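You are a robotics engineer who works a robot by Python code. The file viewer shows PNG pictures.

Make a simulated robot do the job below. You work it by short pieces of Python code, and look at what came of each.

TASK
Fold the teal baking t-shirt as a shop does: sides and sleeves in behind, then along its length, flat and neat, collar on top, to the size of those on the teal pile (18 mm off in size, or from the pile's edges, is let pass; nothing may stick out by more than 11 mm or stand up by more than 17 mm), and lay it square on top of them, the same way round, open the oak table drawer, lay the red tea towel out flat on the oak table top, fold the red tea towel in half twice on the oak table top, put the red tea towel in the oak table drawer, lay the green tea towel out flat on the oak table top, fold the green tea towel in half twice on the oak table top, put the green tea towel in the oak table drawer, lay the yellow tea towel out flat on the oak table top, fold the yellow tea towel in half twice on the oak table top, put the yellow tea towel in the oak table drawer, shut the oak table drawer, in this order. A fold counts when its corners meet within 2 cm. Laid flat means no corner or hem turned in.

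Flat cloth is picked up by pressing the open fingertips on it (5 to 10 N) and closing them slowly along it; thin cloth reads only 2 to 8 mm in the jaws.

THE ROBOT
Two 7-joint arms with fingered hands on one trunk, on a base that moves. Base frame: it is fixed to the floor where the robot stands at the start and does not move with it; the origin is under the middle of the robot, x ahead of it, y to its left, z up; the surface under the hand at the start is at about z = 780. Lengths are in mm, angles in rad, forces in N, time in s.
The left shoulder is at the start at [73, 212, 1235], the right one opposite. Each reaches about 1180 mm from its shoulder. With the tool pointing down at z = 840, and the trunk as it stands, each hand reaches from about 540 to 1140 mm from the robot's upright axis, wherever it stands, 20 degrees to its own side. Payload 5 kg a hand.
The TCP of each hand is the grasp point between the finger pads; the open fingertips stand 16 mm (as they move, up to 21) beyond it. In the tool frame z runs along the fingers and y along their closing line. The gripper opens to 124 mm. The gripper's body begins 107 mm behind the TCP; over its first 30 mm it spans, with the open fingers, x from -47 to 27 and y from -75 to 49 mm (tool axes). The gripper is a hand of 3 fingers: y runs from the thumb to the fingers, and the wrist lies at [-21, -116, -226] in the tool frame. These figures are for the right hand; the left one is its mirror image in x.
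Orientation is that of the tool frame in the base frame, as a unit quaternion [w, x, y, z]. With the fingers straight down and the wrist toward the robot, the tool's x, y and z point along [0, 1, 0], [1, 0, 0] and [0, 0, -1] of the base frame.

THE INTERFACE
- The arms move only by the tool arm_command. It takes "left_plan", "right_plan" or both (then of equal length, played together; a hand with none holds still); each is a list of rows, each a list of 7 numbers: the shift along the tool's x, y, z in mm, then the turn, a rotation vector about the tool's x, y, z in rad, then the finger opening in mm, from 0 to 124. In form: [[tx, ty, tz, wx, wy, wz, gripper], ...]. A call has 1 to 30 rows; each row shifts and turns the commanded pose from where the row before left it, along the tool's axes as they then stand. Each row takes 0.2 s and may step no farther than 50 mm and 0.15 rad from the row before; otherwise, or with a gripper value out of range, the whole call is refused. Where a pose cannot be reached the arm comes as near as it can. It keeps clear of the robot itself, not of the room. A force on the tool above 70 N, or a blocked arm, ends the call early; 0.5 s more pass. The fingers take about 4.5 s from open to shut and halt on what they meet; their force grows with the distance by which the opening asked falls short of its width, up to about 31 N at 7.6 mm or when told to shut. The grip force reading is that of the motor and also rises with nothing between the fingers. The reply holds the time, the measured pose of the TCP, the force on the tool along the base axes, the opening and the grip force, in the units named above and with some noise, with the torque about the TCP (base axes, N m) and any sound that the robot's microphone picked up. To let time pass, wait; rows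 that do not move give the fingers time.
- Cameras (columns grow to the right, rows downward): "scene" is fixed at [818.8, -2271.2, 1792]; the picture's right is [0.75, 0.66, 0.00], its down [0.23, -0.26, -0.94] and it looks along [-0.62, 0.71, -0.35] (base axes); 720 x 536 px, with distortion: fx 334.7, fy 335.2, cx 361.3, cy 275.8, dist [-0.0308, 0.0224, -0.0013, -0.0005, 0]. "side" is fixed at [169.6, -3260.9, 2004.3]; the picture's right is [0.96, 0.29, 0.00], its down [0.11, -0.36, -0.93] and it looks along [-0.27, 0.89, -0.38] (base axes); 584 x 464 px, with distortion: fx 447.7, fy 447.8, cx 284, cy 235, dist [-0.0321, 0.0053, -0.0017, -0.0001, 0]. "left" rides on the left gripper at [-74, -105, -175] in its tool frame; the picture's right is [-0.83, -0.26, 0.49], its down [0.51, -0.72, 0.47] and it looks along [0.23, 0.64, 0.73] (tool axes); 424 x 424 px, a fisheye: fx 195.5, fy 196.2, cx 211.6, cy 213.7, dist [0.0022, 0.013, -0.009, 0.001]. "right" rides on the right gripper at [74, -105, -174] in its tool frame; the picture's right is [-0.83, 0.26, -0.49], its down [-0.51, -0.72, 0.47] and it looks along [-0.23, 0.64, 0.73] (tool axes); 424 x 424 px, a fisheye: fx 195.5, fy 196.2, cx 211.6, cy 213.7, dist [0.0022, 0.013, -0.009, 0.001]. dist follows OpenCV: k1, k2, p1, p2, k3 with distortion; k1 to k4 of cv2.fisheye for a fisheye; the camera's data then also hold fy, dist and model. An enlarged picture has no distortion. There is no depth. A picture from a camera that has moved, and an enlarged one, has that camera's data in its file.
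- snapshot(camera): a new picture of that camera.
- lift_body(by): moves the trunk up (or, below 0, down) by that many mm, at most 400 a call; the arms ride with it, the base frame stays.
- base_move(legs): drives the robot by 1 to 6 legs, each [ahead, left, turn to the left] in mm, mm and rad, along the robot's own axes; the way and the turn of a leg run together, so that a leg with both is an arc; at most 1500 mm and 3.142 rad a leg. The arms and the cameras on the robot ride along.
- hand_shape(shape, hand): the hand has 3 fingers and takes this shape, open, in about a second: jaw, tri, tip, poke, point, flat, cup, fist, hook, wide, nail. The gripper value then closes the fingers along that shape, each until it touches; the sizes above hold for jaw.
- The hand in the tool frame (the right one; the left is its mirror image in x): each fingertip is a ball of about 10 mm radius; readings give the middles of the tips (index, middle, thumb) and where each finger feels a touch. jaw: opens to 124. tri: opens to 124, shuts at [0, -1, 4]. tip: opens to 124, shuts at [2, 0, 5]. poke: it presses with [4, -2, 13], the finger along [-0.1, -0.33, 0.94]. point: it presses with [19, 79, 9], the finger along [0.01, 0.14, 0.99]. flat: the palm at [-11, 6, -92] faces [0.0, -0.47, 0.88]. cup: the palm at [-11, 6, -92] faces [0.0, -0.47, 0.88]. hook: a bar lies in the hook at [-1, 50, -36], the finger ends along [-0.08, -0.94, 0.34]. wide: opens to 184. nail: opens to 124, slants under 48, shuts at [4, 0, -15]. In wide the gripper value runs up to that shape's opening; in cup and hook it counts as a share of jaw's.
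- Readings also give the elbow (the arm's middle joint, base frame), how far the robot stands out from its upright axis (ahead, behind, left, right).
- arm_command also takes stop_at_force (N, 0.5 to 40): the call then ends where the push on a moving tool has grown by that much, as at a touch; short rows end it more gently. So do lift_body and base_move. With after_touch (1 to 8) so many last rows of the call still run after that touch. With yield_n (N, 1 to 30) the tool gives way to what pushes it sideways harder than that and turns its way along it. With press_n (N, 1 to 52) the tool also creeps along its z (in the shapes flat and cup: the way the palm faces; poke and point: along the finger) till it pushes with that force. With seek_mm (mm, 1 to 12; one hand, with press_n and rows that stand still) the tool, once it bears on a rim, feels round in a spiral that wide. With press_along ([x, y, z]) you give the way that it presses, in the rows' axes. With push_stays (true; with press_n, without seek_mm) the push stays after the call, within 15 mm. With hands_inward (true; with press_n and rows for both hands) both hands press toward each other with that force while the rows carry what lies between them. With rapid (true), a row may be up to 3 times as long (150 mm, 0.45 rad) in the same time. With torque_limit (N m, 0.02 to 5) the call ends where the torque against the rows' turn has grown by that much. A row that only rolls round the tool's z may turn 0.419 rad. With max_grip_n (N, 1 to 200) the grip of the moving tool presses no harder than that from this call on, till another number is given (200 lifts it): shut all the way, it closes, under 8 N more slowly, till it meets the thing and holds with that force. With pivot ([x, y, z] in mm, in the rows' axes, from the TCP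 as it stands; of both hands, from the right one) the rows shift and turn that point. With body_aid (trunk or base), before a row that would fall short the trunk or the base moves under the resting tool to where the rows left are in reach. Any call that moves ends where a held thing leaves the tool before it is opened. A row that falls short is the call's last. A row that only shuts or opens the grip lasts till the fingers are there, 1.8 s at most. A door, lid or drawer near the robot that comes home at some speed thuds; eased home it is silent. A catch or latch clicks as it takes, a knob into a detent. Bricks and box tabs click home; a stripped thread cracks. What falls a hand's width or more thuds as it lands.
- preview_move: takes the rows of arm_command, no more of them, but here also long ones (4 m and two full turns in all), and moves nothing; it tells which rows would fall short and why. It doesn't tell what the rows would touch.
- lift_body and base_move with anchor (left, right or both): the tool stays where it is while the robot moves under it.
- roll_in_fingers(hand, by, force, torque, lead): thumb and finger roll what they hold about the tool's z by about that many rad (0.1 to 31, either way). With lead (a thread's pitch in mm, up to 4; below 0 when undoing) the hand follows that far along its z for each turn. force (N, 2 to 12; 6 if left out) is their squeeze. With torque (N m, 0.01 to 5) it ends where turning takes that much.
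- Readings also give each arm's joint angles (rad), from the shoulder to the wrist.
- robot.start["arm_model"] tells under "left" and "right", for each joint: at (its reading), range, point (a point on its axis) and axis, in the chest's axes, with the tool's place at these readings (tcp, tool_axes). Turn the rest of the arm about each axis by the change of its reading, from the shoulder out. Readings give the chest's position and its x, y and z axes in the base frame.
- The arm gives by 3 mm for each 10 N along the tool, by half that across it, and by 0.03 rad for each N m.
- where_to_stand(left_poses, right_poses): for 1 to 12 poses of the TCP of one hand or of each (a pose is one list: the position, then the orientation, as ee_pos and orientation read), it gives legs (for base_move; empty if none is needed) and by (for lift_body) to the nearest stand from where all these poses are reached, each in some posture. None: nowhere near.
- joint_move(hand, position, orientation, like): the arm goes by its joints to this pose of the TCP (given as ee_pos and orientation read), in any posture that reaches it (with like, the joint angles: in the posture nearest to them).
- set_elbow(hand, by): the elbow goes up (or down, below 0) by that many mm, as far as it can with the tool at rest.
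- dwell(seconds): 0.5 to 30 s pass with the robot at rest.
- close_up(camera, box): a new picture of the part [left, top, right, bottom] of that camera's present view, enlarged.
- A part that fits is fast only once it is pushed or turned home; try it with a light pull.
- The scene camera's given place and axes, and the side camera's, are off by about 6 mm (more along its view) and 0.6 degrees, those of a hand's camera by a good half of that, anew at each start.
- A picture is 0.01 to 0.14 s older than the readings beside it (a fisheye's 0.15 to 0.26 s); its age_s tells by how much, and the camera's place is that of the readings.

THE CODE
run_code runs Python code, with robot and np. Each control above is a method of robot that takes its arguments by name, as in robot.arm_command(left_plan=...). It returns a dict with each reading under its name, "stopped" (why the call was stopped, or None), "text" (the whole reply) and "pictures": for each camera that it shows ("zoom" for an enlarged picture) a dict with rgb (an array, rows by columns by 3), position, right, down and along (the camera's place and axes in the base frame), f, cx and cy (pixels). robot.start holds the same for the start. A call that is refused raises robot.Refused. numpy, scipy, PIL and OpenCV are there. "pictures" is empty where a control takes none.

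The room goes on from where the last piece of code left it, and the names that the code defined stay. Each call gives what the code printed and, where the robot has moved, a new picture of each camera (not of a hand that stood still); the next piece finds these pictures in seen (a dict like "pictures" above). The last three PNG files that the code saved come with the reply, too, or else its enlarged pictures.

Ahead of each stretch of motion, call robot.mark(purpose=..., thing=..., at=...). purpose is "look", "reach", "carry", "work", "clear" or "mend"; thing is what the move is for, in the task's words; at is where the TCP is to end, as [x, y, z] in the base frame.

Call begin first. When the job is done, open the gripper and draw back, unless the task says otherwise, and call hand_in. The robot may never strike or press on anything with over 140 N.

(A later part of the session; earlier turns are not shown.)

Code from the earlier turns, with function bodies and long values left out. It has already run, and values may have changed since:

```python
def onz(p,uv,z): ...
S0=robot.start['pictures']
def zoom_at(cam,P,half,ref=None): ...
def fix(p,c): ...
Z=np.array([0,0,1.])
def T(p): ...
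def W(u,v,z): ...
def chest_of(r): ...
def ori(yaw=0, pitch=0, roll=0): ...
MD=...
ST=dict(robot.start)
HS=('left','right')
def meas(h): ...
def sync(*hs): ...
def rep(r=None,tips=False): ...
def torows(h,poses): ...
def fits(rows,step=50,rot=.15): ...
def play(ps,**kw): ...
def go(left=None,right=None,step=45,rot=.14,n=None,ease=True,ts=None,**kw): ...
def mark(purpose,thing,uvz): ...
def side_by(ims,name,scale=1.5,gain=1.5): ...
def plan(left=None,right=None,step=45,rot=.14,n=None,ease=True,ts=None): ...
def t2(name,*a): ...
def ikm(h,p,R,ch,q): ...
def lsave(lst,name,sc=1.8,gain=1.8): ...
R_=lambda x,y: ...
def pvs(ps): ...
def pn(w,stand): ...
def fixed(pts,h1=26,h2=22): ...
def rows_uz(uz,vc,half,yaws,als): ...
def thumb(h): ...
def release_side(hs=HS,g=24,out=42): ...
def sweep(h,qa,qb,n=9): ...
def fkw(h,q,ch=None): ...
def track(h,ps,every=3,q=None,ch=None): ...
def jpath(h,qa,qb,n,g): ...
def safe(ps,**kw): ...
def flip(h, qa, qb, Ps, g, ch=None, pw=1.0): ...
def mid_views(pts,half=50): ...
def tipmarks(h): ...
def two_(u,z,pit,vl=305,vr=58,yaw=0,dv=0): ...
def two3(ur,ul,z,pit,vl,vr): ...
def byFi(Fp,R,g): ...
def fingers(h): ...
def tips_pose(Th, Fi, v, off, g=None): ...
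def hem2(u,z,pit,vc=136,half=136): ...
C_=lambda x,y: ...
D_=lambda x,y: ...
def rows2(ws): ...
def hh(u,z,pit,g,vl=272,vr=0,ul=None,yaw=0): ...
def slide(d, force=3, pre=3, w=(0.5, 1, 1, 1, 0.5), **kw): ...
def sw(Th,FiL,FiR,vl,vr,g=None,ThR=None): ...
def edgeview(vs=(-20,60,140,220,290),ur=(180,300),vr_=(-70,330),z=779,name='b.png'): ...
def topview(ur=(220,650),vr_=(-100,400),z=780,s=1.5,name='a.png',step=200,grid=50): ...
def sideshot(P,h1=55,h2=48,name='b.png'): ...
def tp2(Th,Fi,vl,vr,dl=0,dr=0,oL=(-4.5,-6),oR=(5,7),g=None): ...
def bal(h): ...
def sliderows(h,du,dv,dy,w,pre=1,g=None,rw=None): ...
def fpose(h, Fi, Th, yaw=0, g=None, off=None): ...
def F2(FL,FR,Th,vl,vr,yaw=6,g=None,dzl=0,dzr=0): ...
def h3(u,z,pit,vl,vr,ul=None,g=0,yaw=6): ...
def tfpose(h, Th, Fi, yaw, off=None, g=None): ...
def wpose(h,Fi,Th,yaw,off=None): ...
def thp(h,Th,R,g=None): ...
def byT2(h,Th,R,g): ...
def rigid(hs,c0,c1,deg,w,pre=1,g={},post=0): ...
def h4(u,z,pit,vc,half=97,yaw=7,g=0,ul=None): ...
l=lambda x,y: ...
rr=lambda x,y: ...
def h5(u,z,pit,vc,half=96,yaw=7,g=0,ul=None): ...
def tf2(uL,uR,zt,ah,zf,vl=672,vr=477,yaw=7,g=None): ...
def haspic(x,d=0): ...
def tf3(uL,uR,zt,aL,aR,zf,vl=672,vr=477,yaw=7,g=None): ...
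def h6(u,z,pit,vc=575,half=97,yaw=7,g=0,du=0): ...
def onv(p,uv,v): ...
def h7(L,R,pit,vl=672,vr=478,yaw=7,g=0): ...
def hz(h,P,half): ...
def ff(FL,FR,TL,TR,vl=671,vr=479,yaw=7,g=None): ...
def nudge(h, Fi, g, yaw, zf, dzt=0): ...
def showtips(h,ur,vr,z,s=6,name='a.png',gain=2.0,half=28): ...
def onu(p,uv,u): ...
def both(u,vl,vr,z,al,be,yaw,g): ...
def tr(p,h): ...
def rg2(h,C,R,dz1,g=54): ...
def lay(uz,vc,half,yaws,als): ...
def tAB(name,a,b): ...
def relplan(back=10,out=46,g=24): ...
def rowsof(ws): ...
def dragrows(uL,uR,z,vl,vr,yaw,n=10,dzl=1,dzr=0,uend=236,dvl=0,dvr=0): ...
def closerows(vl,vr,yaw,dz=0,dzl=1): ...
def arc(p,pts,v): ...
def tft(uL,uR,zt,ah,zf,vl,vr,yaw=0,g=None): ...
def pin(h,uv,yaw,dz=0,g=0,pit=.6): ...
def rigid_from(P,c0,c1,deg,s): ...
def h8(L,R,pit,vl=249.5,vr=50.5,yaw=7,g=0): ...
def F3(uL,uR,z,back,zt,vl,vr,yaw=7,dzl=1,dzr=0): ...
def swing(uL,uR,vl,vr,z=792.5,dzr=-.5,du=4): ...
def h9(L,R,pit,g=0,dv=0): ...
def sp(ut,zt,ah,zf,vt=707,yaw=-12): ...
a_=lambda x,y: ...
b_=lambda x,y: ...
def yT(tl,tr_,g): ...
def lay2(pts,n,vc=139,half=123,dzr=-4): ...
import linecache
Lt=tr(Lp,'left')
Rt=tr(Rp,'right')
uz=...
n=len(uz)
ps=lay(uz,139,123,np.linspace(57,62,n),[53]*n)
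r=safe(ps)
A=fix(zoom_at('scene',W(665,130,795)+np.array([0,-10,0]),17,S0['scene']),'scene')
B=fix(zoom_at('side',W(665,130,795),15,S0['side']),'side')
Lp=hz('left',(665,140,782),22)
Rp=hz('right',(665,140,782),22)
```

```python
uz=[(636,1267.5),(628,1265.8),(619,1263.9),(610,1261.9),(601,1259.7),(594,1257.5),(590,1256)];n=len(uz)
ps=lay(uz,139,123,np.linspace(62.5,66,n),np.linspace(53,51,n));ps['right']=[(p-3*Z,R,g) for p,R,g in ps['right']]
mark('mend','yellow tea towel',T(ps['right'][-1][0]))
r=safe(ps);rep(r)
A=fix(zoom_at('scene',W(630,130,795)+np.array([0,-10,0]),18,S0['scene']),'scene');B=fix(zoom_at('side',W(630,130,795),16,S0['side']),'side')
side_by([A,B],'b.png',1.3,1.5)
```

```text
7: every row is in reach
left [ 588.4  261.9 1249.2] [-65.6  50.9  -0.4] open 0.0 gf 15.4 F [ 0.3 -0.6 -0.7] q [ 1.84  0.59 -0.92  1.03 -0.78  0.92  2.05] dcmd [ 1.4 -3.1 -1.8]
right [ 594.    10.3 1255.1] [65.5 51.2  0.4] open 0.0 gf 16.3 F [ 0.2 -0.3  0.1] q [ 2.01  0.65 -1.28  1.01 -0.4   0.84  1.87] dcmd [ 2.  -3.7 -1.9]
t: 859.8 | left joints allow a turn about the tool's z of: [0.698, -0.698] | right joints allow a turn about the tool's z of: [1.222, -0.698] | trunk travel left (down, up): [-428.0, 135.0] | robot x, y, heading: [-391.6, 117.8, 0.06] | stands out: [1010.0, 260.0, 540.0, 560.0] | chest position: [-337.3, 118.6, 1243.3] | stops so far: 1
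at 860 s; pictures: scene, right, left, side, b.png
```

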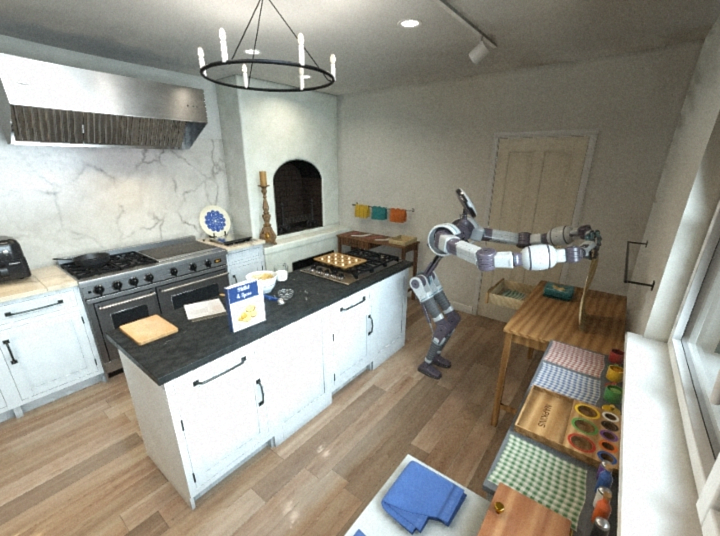

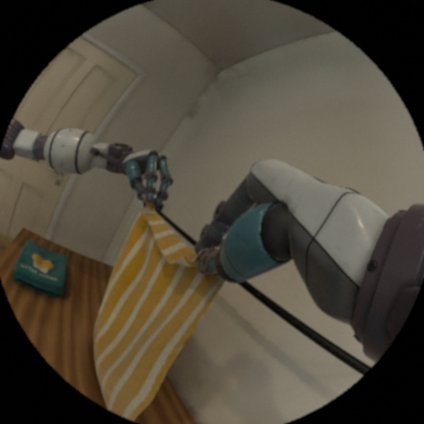

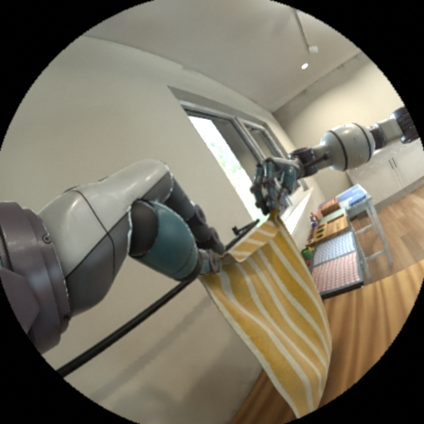

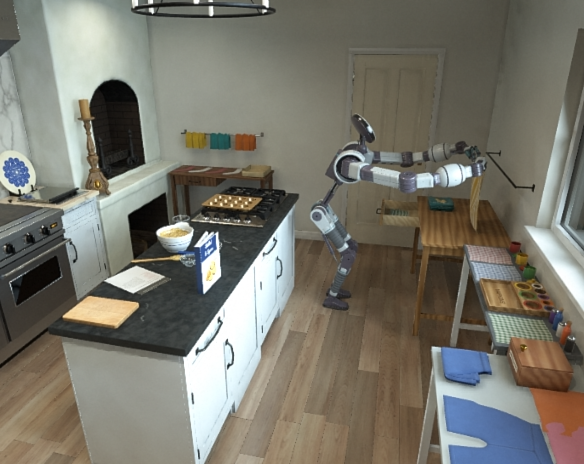

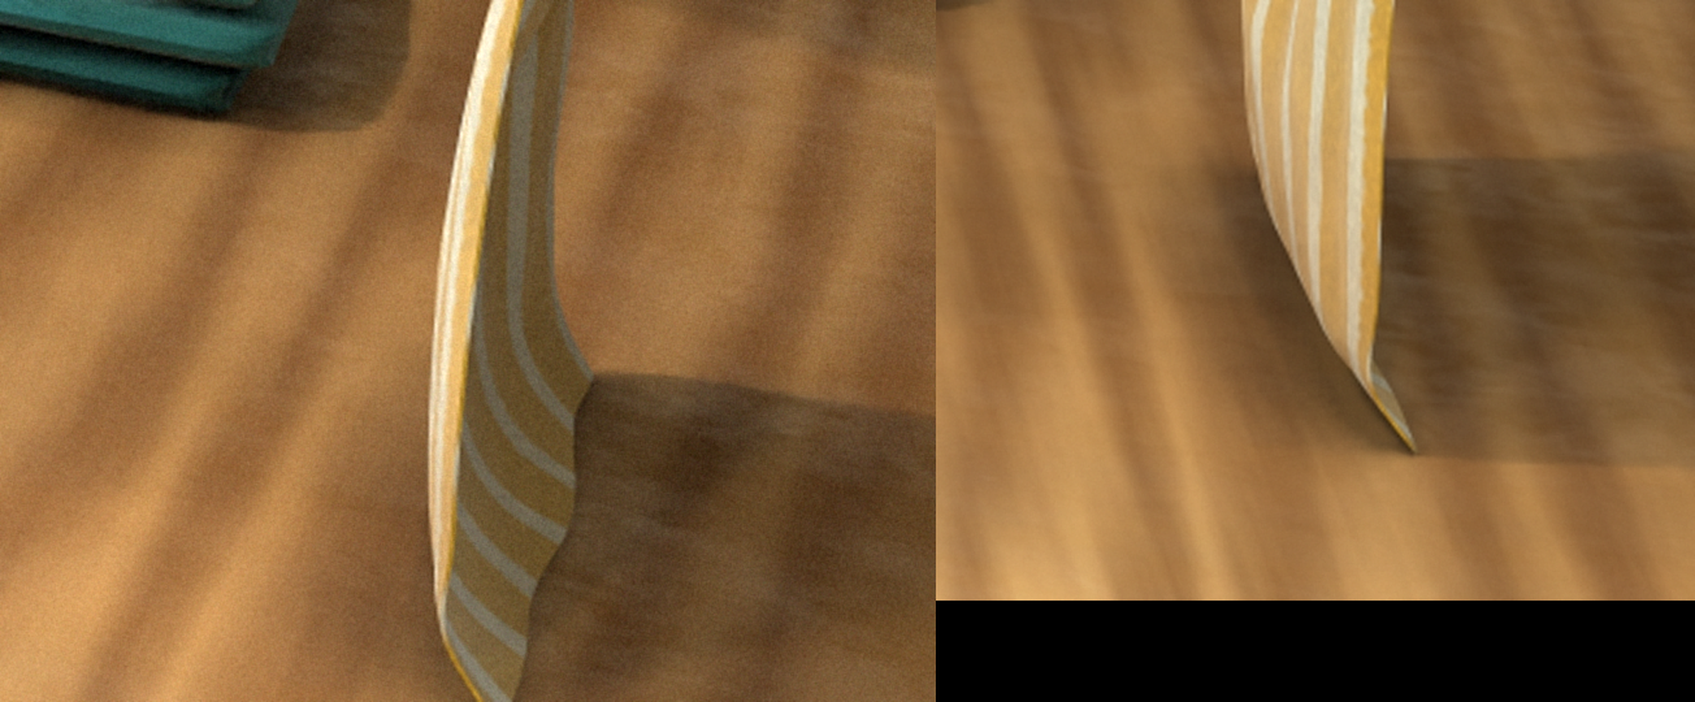

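```python
print('L',T(onz(A,(594/1.3,378/1.3),779)).round(),'mid',T(onz(A,(572/1.3,520/1.3),779)).round(),'R',T(onz(B,((1416-936)/1.3,455/1.3),779)).round())
w=np.array([.5]+[1]*13+[.8,.5,.25]);s=np.cumsum(w)/w.sum()
uz=list(zip(590+s*(172-590),1256+s*(795-1256)))
ps=lay(uz,139,123,66+s*(84-66),51+s*(35-51))
ps['right']=[(p-Z*3*(1-x),R,g) for x,(p,R,g) in zip(s,ps['right'])]
qe={h:track(h,ps[h],4) for h in HS}
print(pvs(ps),[fits(torows(h,ps[h]),50,.15) for h in HS])
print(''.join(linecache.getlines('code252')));print(MD['left']['rg'])
```

```text
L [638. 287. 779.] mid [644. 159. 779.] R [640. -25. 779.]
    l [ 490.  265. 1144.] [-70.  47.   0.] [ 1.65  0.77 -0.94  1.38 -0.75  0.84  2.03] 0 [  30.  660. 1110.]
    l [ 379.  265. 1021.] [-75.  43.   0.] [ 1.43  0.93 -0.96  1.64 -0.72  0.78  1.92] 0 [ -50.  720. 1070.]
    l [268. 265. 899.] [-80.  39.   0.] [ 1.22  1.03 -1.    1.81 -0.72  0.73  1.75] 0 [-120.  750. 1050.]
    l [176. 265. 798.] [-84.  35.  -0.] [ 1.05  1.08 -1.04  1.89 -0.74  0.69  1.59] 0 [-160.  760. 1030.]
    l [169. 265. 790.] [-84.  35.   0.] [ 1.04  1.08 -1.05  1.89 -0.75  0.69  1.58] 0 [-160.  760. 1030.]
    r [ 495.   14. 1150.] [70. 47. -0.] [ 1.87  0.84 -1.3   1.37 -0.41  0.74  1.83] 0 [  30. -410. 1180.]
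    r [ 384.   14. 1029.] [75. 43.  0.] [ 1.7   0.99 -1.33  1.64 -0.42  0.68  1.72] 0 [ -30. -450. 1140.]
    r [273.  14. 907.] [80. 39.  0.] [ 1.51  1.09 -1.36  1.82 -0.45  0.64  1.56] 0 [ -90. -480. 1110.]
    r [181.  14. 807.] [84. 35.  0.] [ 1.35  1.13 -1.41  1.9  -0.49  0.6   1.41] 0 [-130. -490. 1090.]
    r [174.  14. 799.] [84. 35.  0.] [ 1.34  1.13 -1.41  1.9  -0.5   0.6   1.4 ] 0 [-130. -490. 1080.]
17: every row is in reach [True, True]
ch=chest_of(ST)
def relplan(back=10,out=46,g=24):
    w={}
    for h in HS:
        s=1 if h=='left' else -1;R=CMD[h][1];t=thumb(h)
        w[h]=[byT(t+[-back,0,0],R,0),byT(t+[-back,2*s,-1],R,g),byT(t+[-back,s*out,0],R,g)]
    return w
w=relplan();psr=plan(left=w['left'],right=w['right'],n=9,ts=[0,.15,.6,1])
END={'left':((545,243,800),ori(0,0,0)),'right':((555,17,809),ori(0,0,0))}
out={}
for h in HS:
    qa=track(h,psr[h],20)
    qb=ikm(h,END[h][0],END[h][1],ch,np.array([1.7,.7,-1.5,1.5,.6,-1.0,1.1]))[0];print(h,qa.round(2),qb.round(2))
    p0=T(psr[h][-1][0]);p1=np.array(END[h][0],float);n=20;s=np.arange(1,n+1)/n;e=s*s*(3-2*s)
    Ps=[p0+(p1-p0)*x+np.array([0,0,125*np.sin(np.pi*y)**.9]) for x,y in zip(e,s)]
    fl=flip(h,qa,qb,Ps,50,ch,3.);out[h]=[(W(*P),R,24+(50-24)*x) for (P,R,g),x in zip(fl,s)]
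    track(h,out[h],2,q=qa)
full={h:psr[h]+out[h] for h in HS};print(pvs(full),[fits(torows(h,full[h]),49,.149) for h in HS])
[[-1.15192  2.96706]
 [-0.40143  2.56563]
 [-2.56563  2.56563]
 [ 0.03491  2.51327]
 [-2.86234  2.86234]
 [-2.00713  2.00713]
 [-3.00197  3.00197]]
at 861 s; pictures: scene, side
```

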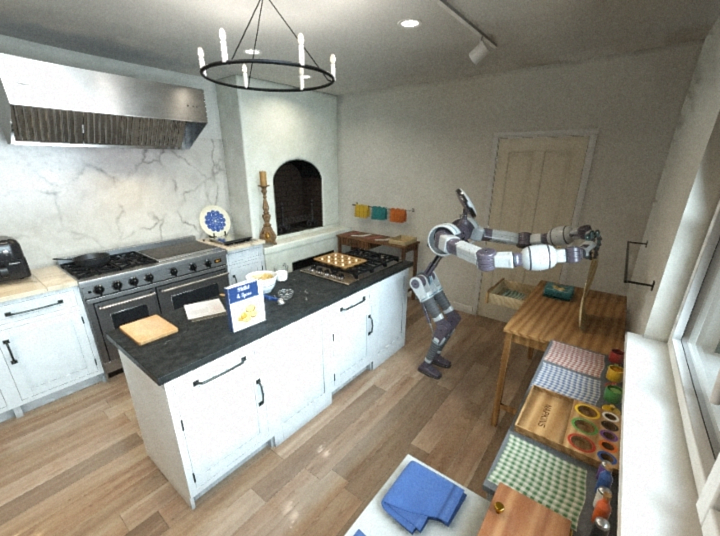

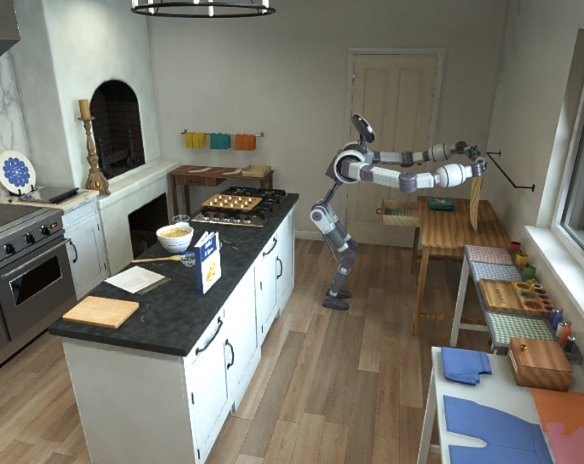

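```python
mark('work','yellow tea towel',(174,14,799))
r=safe(ps);rep(r)
FX=topview((130,700),(-80,360),779,1.5,'a.png')
A,B=sideshot((330,140,800),45,40)
```

```text
17: every row is in reach
left [169.3 264.1 789.3] [-84.   35.1  -0.3] open 0.0 gf 15.8 F [ 0.3 -0.7 -0.6] q [ 0.99  1.06 -0.97  1.89 -0.8   0.72  1.62] dcmd [ 0.3 -0.9 -0.7]
right [174.7  12.3 798.1] [83.7 35.4  0.1] open 0.0 gf 15.9 F [ 0.1 -0.2  0.3] q [ 1.35  1.13 -1.41  1.9  -0.48  0.6   1.38] dcmd [ 0.7 -1.7 -0.9]
t: 864.5 | left joints allow a turn about the tool's z of: [6.283, -0.698] | right joints allow a turn about the tool's z of: [3.316, -6.283] | trunk travel left (down, up): [-428.0, 135.0] | robot x, y, heading: [-391.6, 117.8, 0.06] | stands out: [620.0, 260.0, 710.0, 720.0] | chest position: [-337.2, 118.4, 1242.0] | stops so far: 1
at 864 s; pictures: scene, right, left, side, a.png, b.png
```

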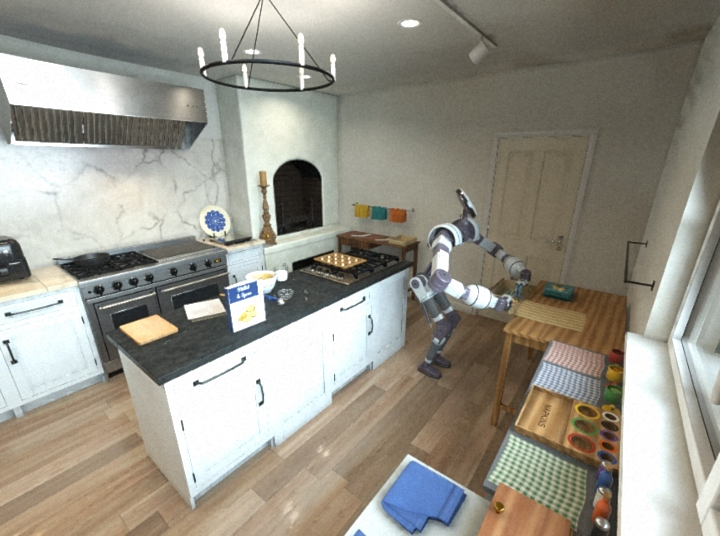

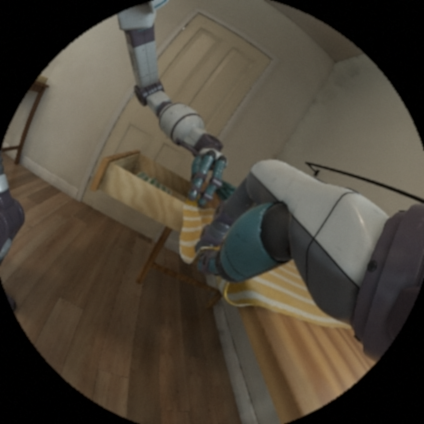

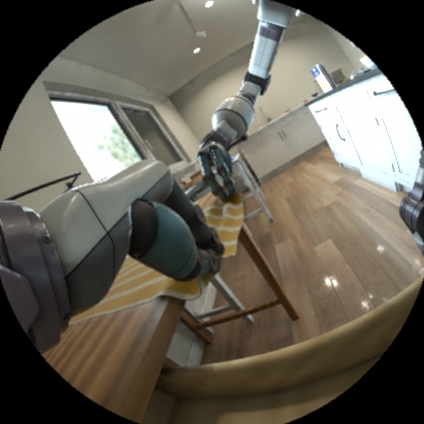

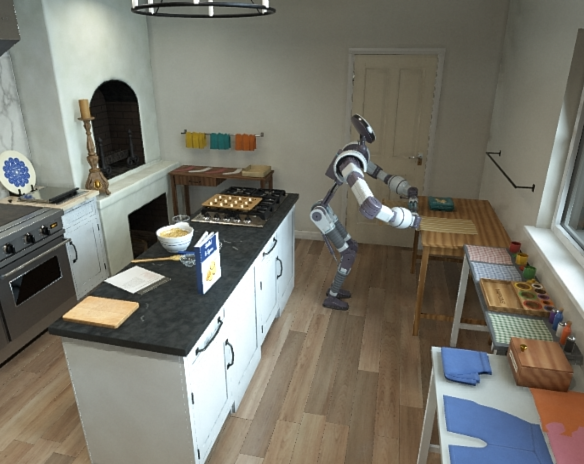

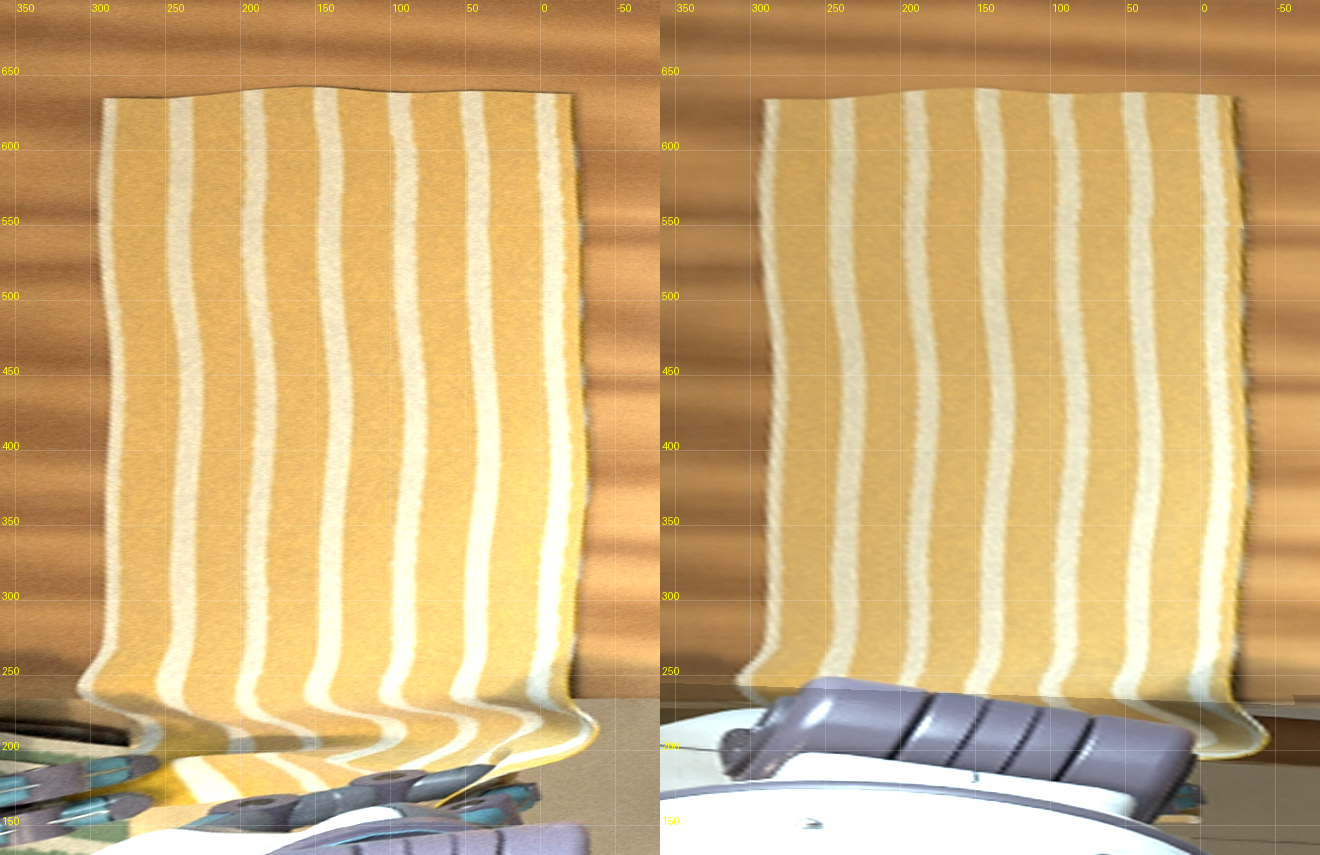

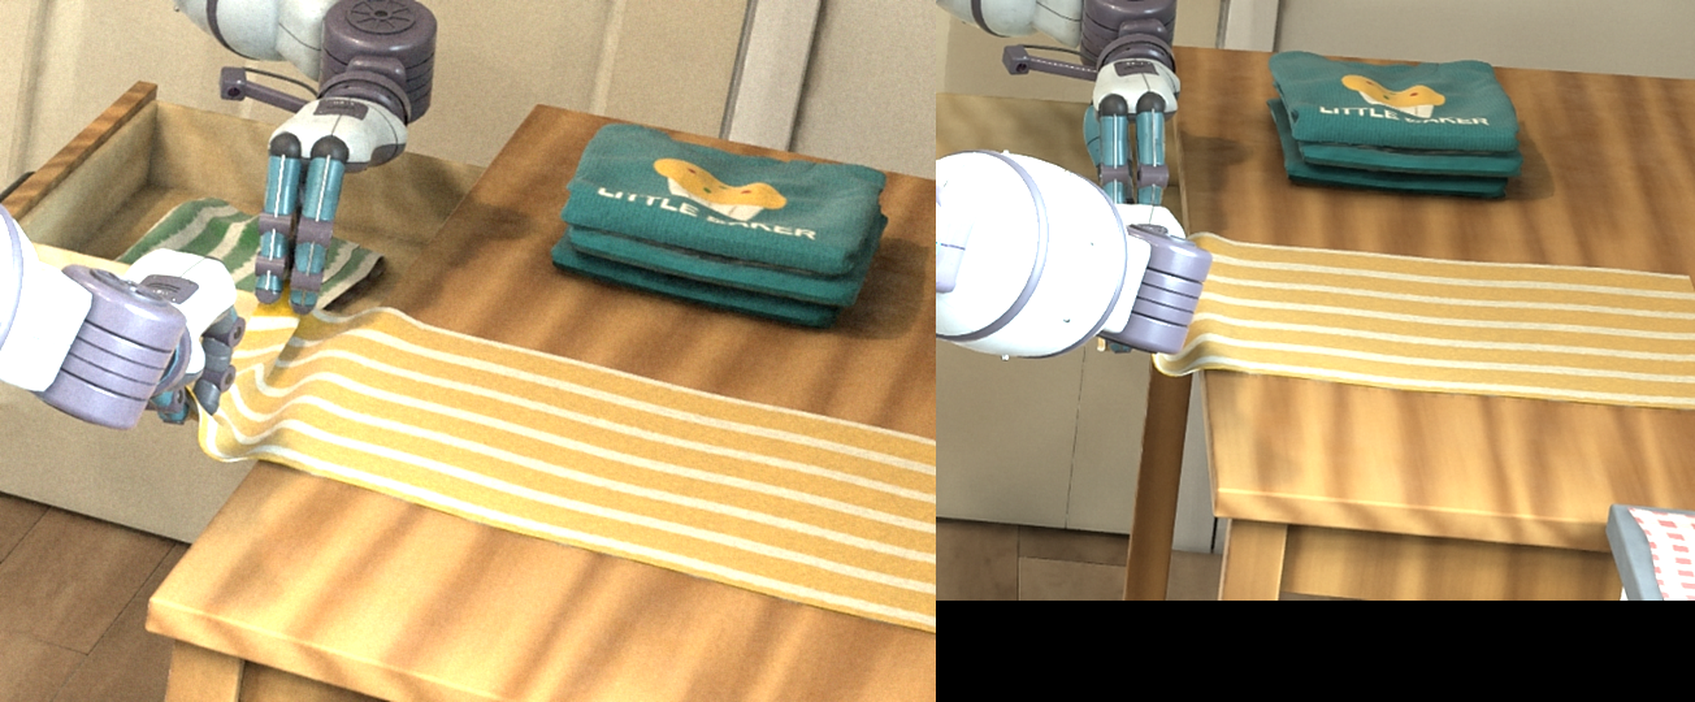

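```python
ch=chest_of(ST)
w=relplan(back=8,out=48)
for h in HS: w[h]=[(tuple(np.array(p)+[0,0,-dz]),R,g) for (p,R,g),dz in zip(w[h],(6,10,10))]
psr=plan(left=w['left'],right=w['right'],n=9,ts=[0,.15,.6,1])
END={'left':((535,250,800),ori(0,0,0)),'right':((545,15,809),ori(0,0,0))}
out={}
for h in HS:
    qa=track(h,psr[h],20)
    qb=ikm(h,END[h][0],END[h][1],ch,np.array([1.7,.7,-1.5,1.5,.6,-1.0,1.1]))[0];print(h,qa.round(2),qb.round(2))
    p0=T(psr[h][-1][0]);p1=np.array(END[h][0],float);n=21;s=np.arange(1,n+1)/n;e=s*s*(3-2*s)
    Ps=[p0+(p1-p0)*x+np.array([0,0,130*np.sin(np.pi*y)**.9]) for x,y in zip(e,s)]
    fl=flip(h,qa,qb,Ps,50,ch,3.);out[h]=[(W(*P),R,24+(50-24)*x) for (P,R,g),x in zip(fl,s)]
    track(h,out[h],3,q=qa)
full={h:psr[h]+out[h] for h in HS};print(pvs(full),[fits(torows(h,full[h]),49,.149) for h in HS])
mark('clear','yellow tea towel',T(psr['right'][-1][0]))
r=safe(psr);rep(r)
A,B=sideshot((270,140,790),32,28)
```

```text
l [164. 303. 785.] [-84.  35.   0.] [ 0.95  1.12 -0.94  1.87 -0.72  0.76  1.53] 0 [-190.  770. 1030.]
left [ 0.95  1.12 -0.94  1.87 -0.72  0.76  1.53] [ 1.58  0.51 -1.24  1.35  0.67 -1.11  0.88]
    l [184. 300. 847.] [-75.  39.   4.] [ 0.89  1.19 -0.85  2.01 -0.63  0.53  1.53] 0 [-210.  780. 1060.]
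    l [237. 292. 892.] [-62.  43.   4.] [ 0.92  1.19 -0.85  2.07 -0.62  0.26  1.61] 0 [-210.  780. 1060.]
    l [310. 282. 918.] [-46.  45.   0.] [ 1.21  1.15 -1.12  2.05 -0.56 -0.05  1.7 ] 0 [-150.  770. 1080.]
    l [389. 271. 921.] [-30.  42.  -5.] [ 1.5   1.05 -1.39  1.97 -0.27 -0.32  1.6 ] 0 [ -80.  750. 1100.]
    l [461. 260. 901.] [-17.  33.  -8.] [ 1.69  0.9  -1.54  1.83  0.08 -0.54  1.47] 0 [ -10.  700. 1120.]
    l [514. 253. 860.] [-8. 19. -6.] [ 1.81  0.73 -1.64  1.63  0.46 -0.73  1.31] 0 [  60.  640. 1140.]
    l [535. 250. 800.] [ 0.  0. -0.] [ 1.83  0.53 -1.66  1.35  0.85 -0.95  1.09] 0 [ 110.  560. 1140.]
    r [169. -24. 794.] [84. 35. -0.] [ 1.3   1.18 -1.37  1.88 -0.46  0.67  1.35] 0 [-150. -500. 1090.]
right [ 1.3   1.18 -1.37  1.88 -0.46  0.67  1.35] [ 1.59  0.52 -1.23  1.33  0.69 -1.11  0.86]
    r [190. -22. 857.] [74. 38. -3.] [ 1.26  1.27 -1.28  2.03 -0.36  0.42  1.33] 0 [-180. -520. 1120.]
    r [244. -16. 901.] [62. 40. -5.] [ 1.28  1.26 -1.24  2.09 -0.31  0.17  1.37] 0 [-170. -520. 1120.]
    r [317.  -9. 927.] [49. 41. -4.] [ 1.48  1.19 -1.38  2.06 -0.23 -0.09  1.42] 0 [-130. -500. 1120.]
    r [397.  -0. 930.] [35. 38. -1.] [ 1.65  1.06 -1.51  1.97 -0.03 -0.34  1.37] 0 [ -70. -470. 1130.]
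    r [471.   7. 910.] [21. 30.  2.] [ 1.77  0.9  -1.59  1.81  0.22 -0.55  1.31] 0 [   0. -430. 1140.]
    r [524.  13. 869.] [10. 17.  2.] [ 1.84  0.73 -1.65  1.6   0.54 -0.74  1.2 ] 0 [  60. -360. 1150.]
    r [545.  15. 809.] [-0. -0.  0.] [ 1.84  0.55 -1.65  1.33  0.87 -0.94  1.05] 0 [ 110. -290. 1140.]
30: every row is in reach [True, True]
9: every row is in reach
left [164.2 302.3 784.2] [-84.   35.1  -0.3] open 21.4 gf 0.0 F [-0.2 -0.6 -0.8] q [ 0.94  1.11 -0.93  1.87 -0.73  0.77  1.54] dcmd [ 0.6 -0.7 -1. ]
right [170.5 -25.9 793.2] [83.7 35.3  0.2] open 23.5 gf 0.0 F [-0.  -0.5  0.2] q [ 1.31  1.18 -1.38  1.87 -0.44  0.67  1.33] dcmd [ 1.5 -1.6 -1.2]
t: 866.7 | left joints allow a turn about the tool's z of: [6.283, -0.698] | right joints allow a turn about the tool's z of: [3.316, -6.283] | trunk travel left (down, up): [-428.0, 135.0] | robot x, y, heading: [-391.6, 117.8, 0.06] | stands out: [610.0, 260.0, 720.0, 720.0] | chest position: [-337.0, 118.5, 1241.9] | stops so far: 1
at 867 s; pictures: scene, right, left, side, b.png
```

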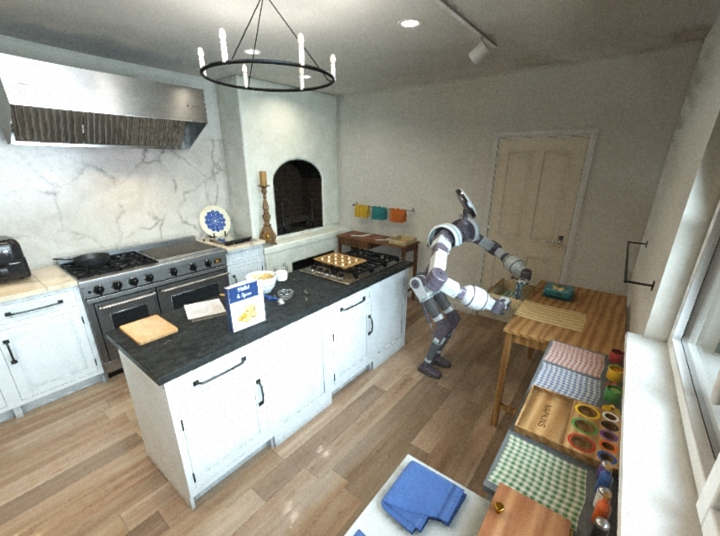

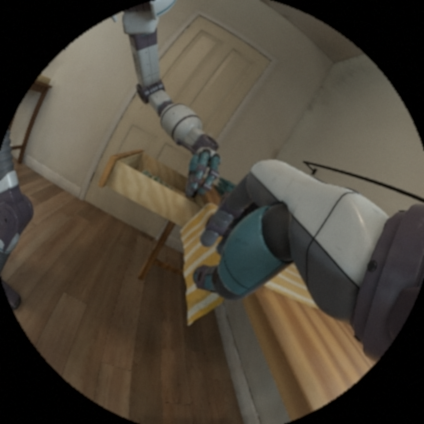

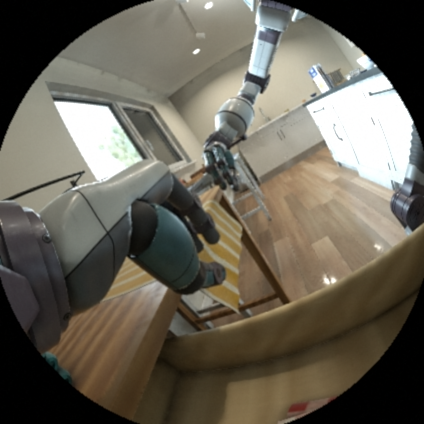

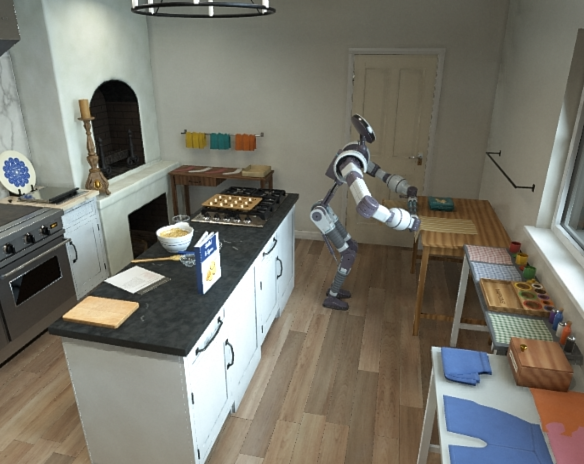

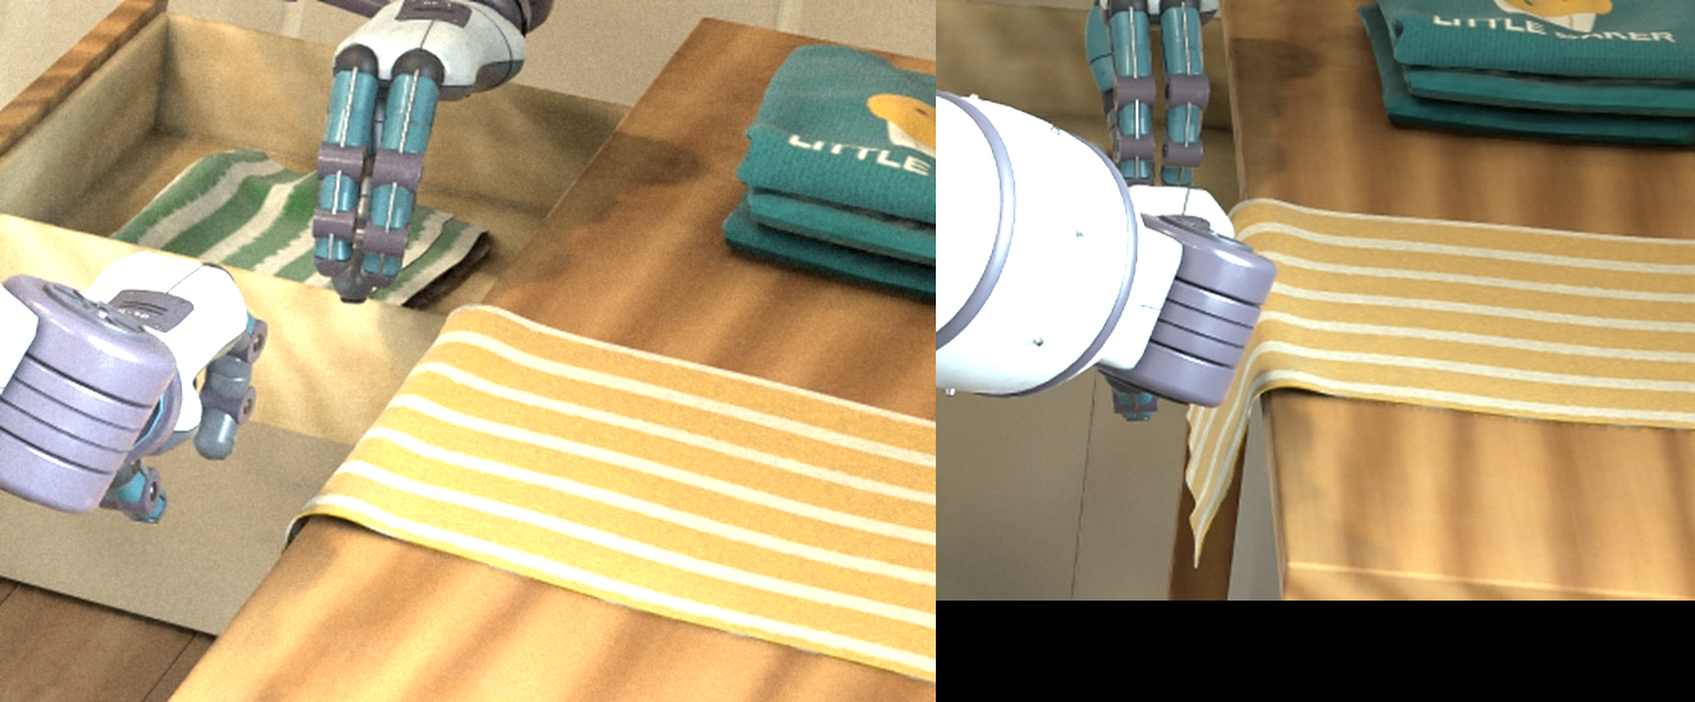

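```python
mark('reach','yellow tea towel',END['right'][0])
r=play({h:out[h][:14] for h in HS});rep(r);print([T(ST[h+'_elbow']).round() for h in HS])
ok=all(ST[h+'_joint angles'][5]<-.1 and T(ST[h+'_elbow'])[2]>950 for h in HS) and not r['stopped']
if ok:
    r=safe({h:out[h][14:] for h in HS});rep(r,True)
    FX=topview((150,750),(-80,360),779,1.4,'a.png')
    A,B=sideshot((230,100,740),30,26)
```

```text
left [440.6 262.  908.3] [-21.3  36.2  -7.2] open 39.0 gf 0.0 F [ 0.1 -0.5 -0.4] q [ 1.74  0.95 -1.63  1.87 -0.12 -0.47  1.65] dcmd [ 1.8 -1.7 -2. ]
right [450.2   1.6 916.5] [25.4 32.9  1.5] open 41.4 gf 0.0 F [-0.  -0.3  0.4] q [ 1.74  0.96 -1.58  1.86  0.13 -0.48  1.35] dcmd [ 2.5 -3.3 -2.9]
t: 870.7 | left joints allow a turn about the tool's z of: [5.236, -2.618] | right joints allow a turn about the tool's z of: [2.618, -5.411] | trunk travel left (down, up): [-428.0, 135.0] | robot x, y, heading: [-391.7, 117.8, 0.06] | stands out: [890.0, 260.0, 660.0, 660.0] | chest position: [-337.2, 118.5, 1241.9] | stops so far: 1
[array([ -22.,  719., 1134.]), array([ -20., -444., 1140.])]
7: every row is in reach
left [535.4 247.7 799.2] [-0.3 -0.  -0.2] open 49.3 gf 0.0 F [-0.6 -0.6 -0.1] q [ 2.02  0.49 -1.98  1.34  0.98 -0.8   1.23] dcmd [ 0.4 -2.3 -0.8]
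    tips [[-8.7, 34.0, 4.9], [15.8, 33.5, 4.5], [-0.3, -35.1, 4.2]] [[569.4, 238.8, 794.3], [569.0, 263.3, 794.7], [500.3, 247.6, 795.0]]
right [547.   12.5 807.6] [-0.1  0.   0.2] open 49.6 gf 0.1 F [-0.2 -0.6  0.5] q [ 1.92  0.54 -1.79  1.31  0.93 -0.87  1.1 ] dcmd [ 2.  -2.5 -1.4]
    tips [[8.2, 34.0, 4.9], [-15.8, 35.2, 4.8], [-0.2, -35.3, 2.9]] [[581.0, 20.7, 802.7], [582.1, -3.3, 802.8], [511.7, 12.4, 804.7]]
t: 872.7 | left joints allow a turn about the tool's z of: [0.524, -1.92] | right joints allow a turn about the tool's z of: [1.745, -1.571] | trunk travel left (down, up): [-428.0, 135.0] | robot x, y, heading: [-391.7, 117.8, 0.06] | stands out: [1010.0, 260.0, 500.0, 520.0] | chest position: [-338.6, 118.7, 1242.1] | stops so far: 1
at 873 s; pictures: scene, right, left, side, a.png, b.png
```

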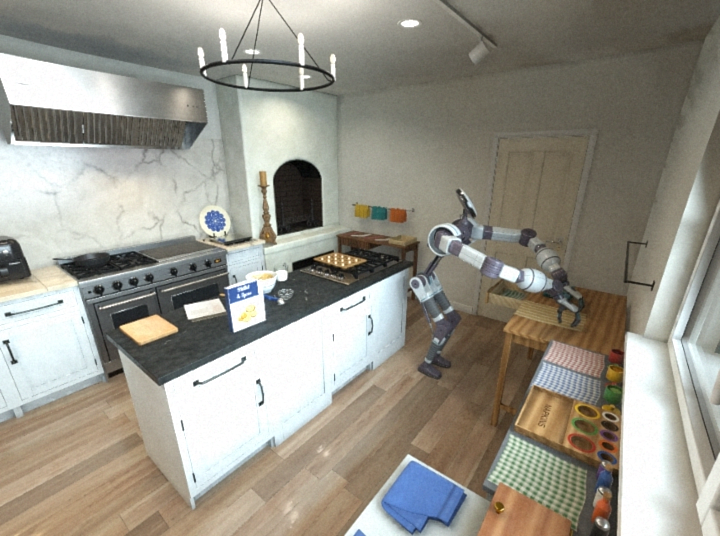

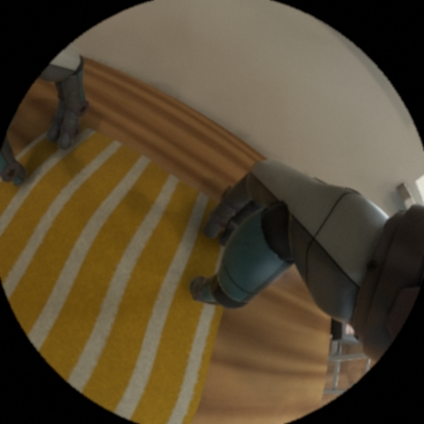

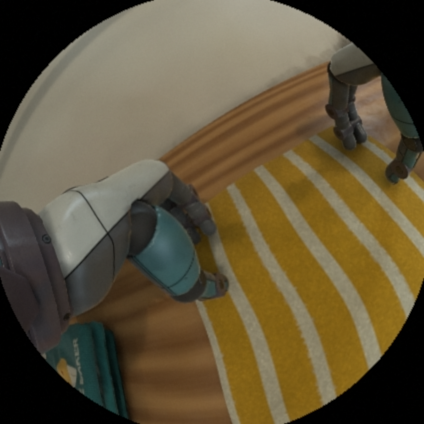

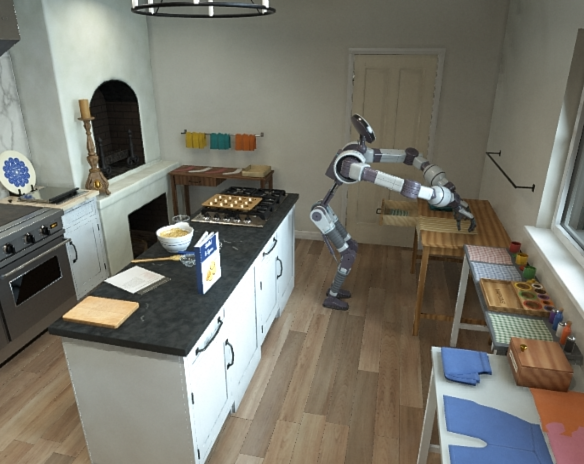

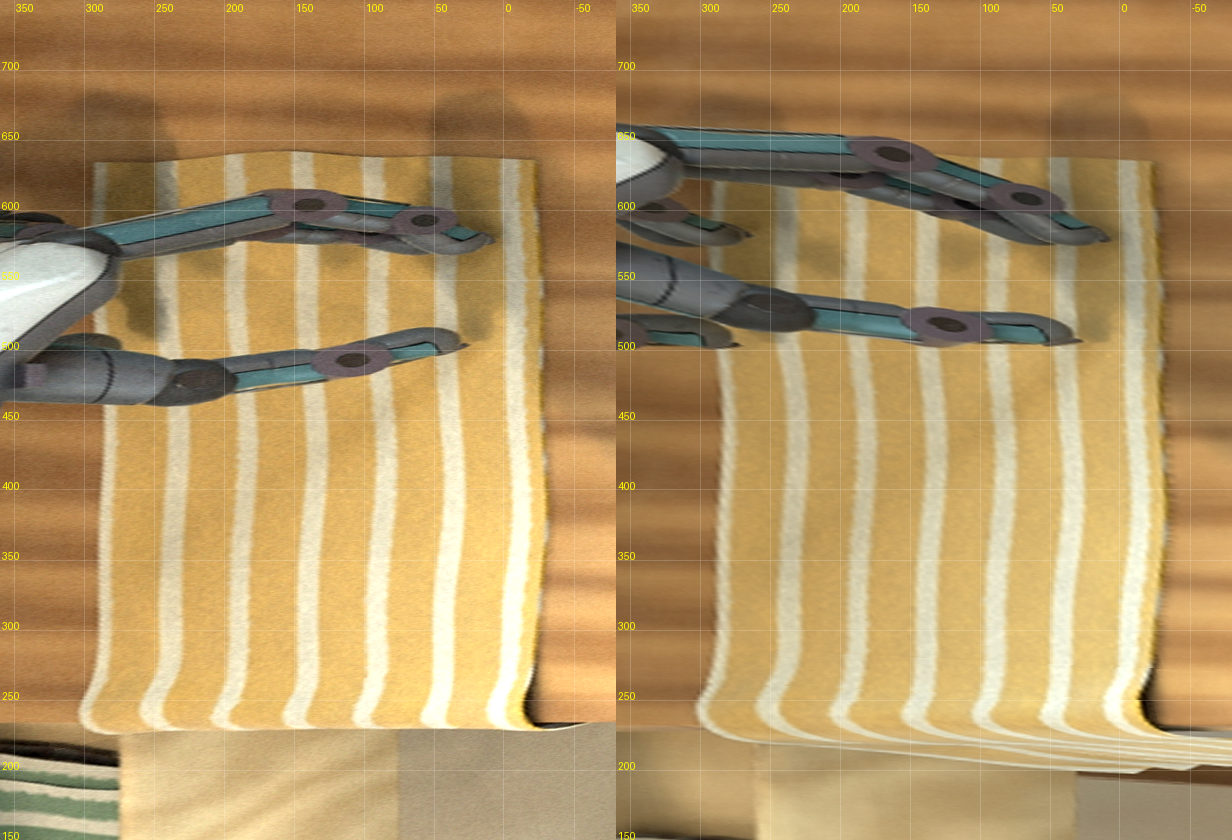

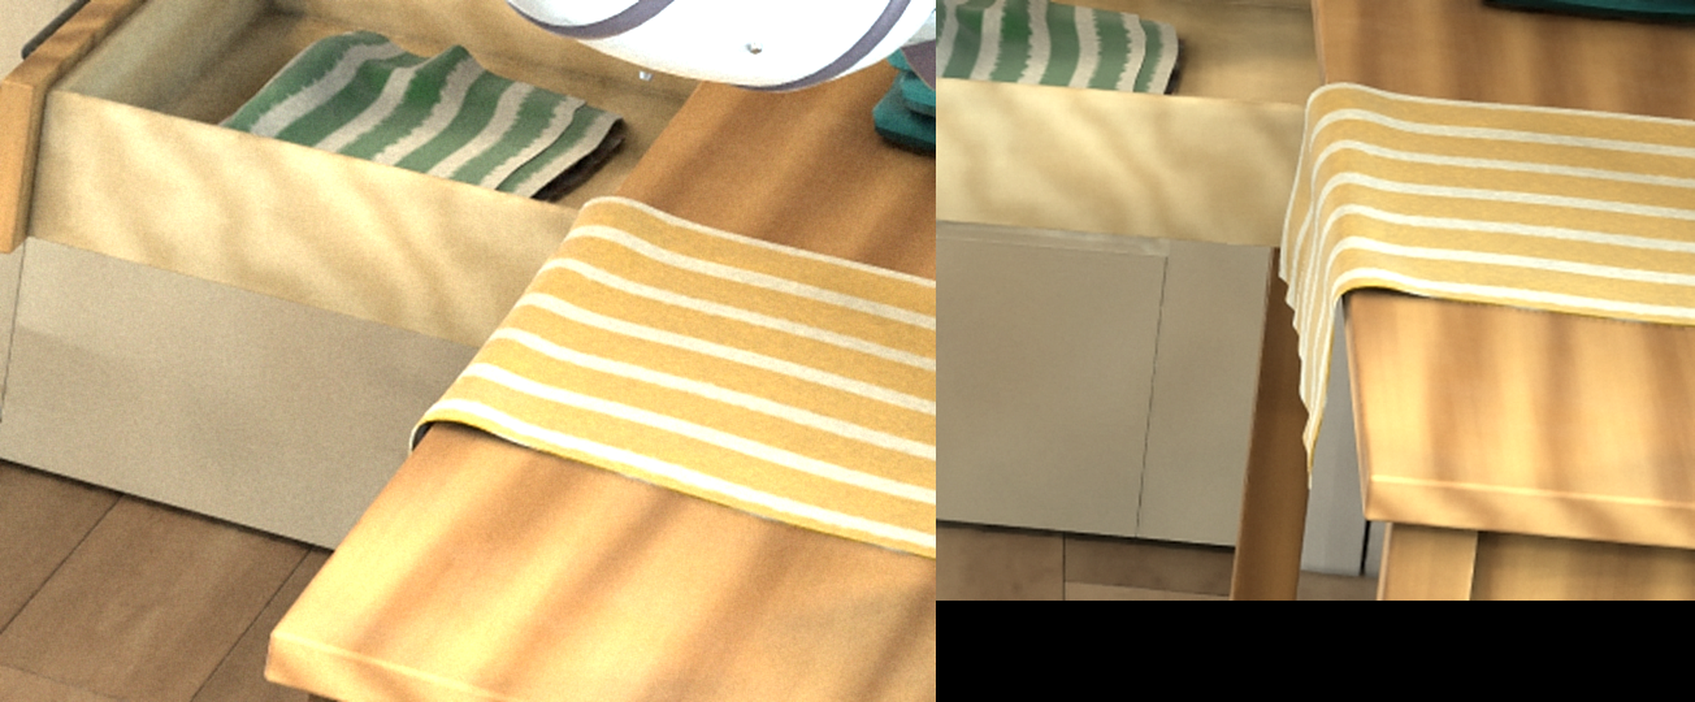

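```python
pR=onv(B,((1310-936)/1.3,490/1.3),-25);pL=onv(B,((1280-936)/1.3,276/1.3),290);print(pR.round(),pL.round())
dR=(778-pR[2])+13+19;dL=(778-pL[2])+13+19;print(dL,dR)
sync()
pl,pr=T(meas('left')[0]),T(meas('right')[0])
mark('work','yellow tea towel',(pr[0]+dR,pr[1],801))
r=go(left=[((pl[0],pl[1]+2,790.5),(0,0,0),50)],right=[((pr[0],pr[1]+1,801),(0,0,0),50)],n=2);rep()
d=float(np.clip((dL+dR)/2,110,140))
r=slide({'left':(d,0,0),'right':(d,0,0)},3,pre=3,w=(.4,.8,1,1,1,1,1,.8,.4));rep(r,True)
FX=topview((200,800),(-80,360),779,1.4,'a.png')
A,B=sideshot((290,100,780),30,26)
```

```text
[225. -25. 667.] [218. 290. 666.]
144.20162603028325 142.65319423011806
left [535.3 250.2 789.7] [ 0.3 -0.3  0.3] open 49.3 gf 0.1 F [-0.2 -0.8 -0.6] q [ 2.01  0.48 -1.98  1.33  0.97 -0.8   1.23] dcmd [-0.1  0.5 -0.8]
right [547.5  13.5 800.7] [-0.   0.2  0.1] open 50.2 gf 0.0 F [ 0.  -1.   3.6] q [ 1.91  0.53 -1.79  1.31  0.92 -0.87  1.11] dcmd [ 0.6 -0.  -0.3]
left [675.1 250.8 787.4] [0.3 0.  0.3] open 50.6 gf 0.0 F [-1.2  0.7  2.4] q [ 1.87  0.17 -1.8   0.56  1.32 -0.71  0.61] dcmd [0. 0. 0.]
    tips [[-9.3, 34.4, 5.3], [15.5, 34.7, 5.3], [0.3, -35.5, 3.2]] [[709.6, 241.7, 782.1], [709.7, 266.5, 782.2], [639.6, 250.9, 784.2]]
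right [686.7  13.7 801.2] [ 0.1 -0.2  0. ] open 51.0 gf 0.0 F [-0.4 -0.8  1.6] q [ 1.84  0.17 -1.62  0.5   1.24 -0.75  0.5 ] dcmd [0. 0. 0.]
    tips [[7.2, 34.8, 4.4], [-16.4, 36.3, 5.0], [-0.2, -35.3, 2.9]] [[721.5, 20.9, 796.7], [723.0, -2.7, 796.1], [651.4, 13.4, 798.4]]
t: 877.1 | left joints allow a turn about the tool's z of: [0.349, -0.524] | right joints allow a turn about the tool's z of: [0.524, -0.175] | trunk travel left (down, up): [-428.0, 135.0] | robot x, y, heading: [-391.7, 117.8, 0.06] | stands out: [1150.0, 260.0, 340.0, 330.0] | chest position: [-338.0, 118.7, 1242.1] | stops so far: 1
at 877 s; pictures: scene, right, left, side, a.png, b.png
```

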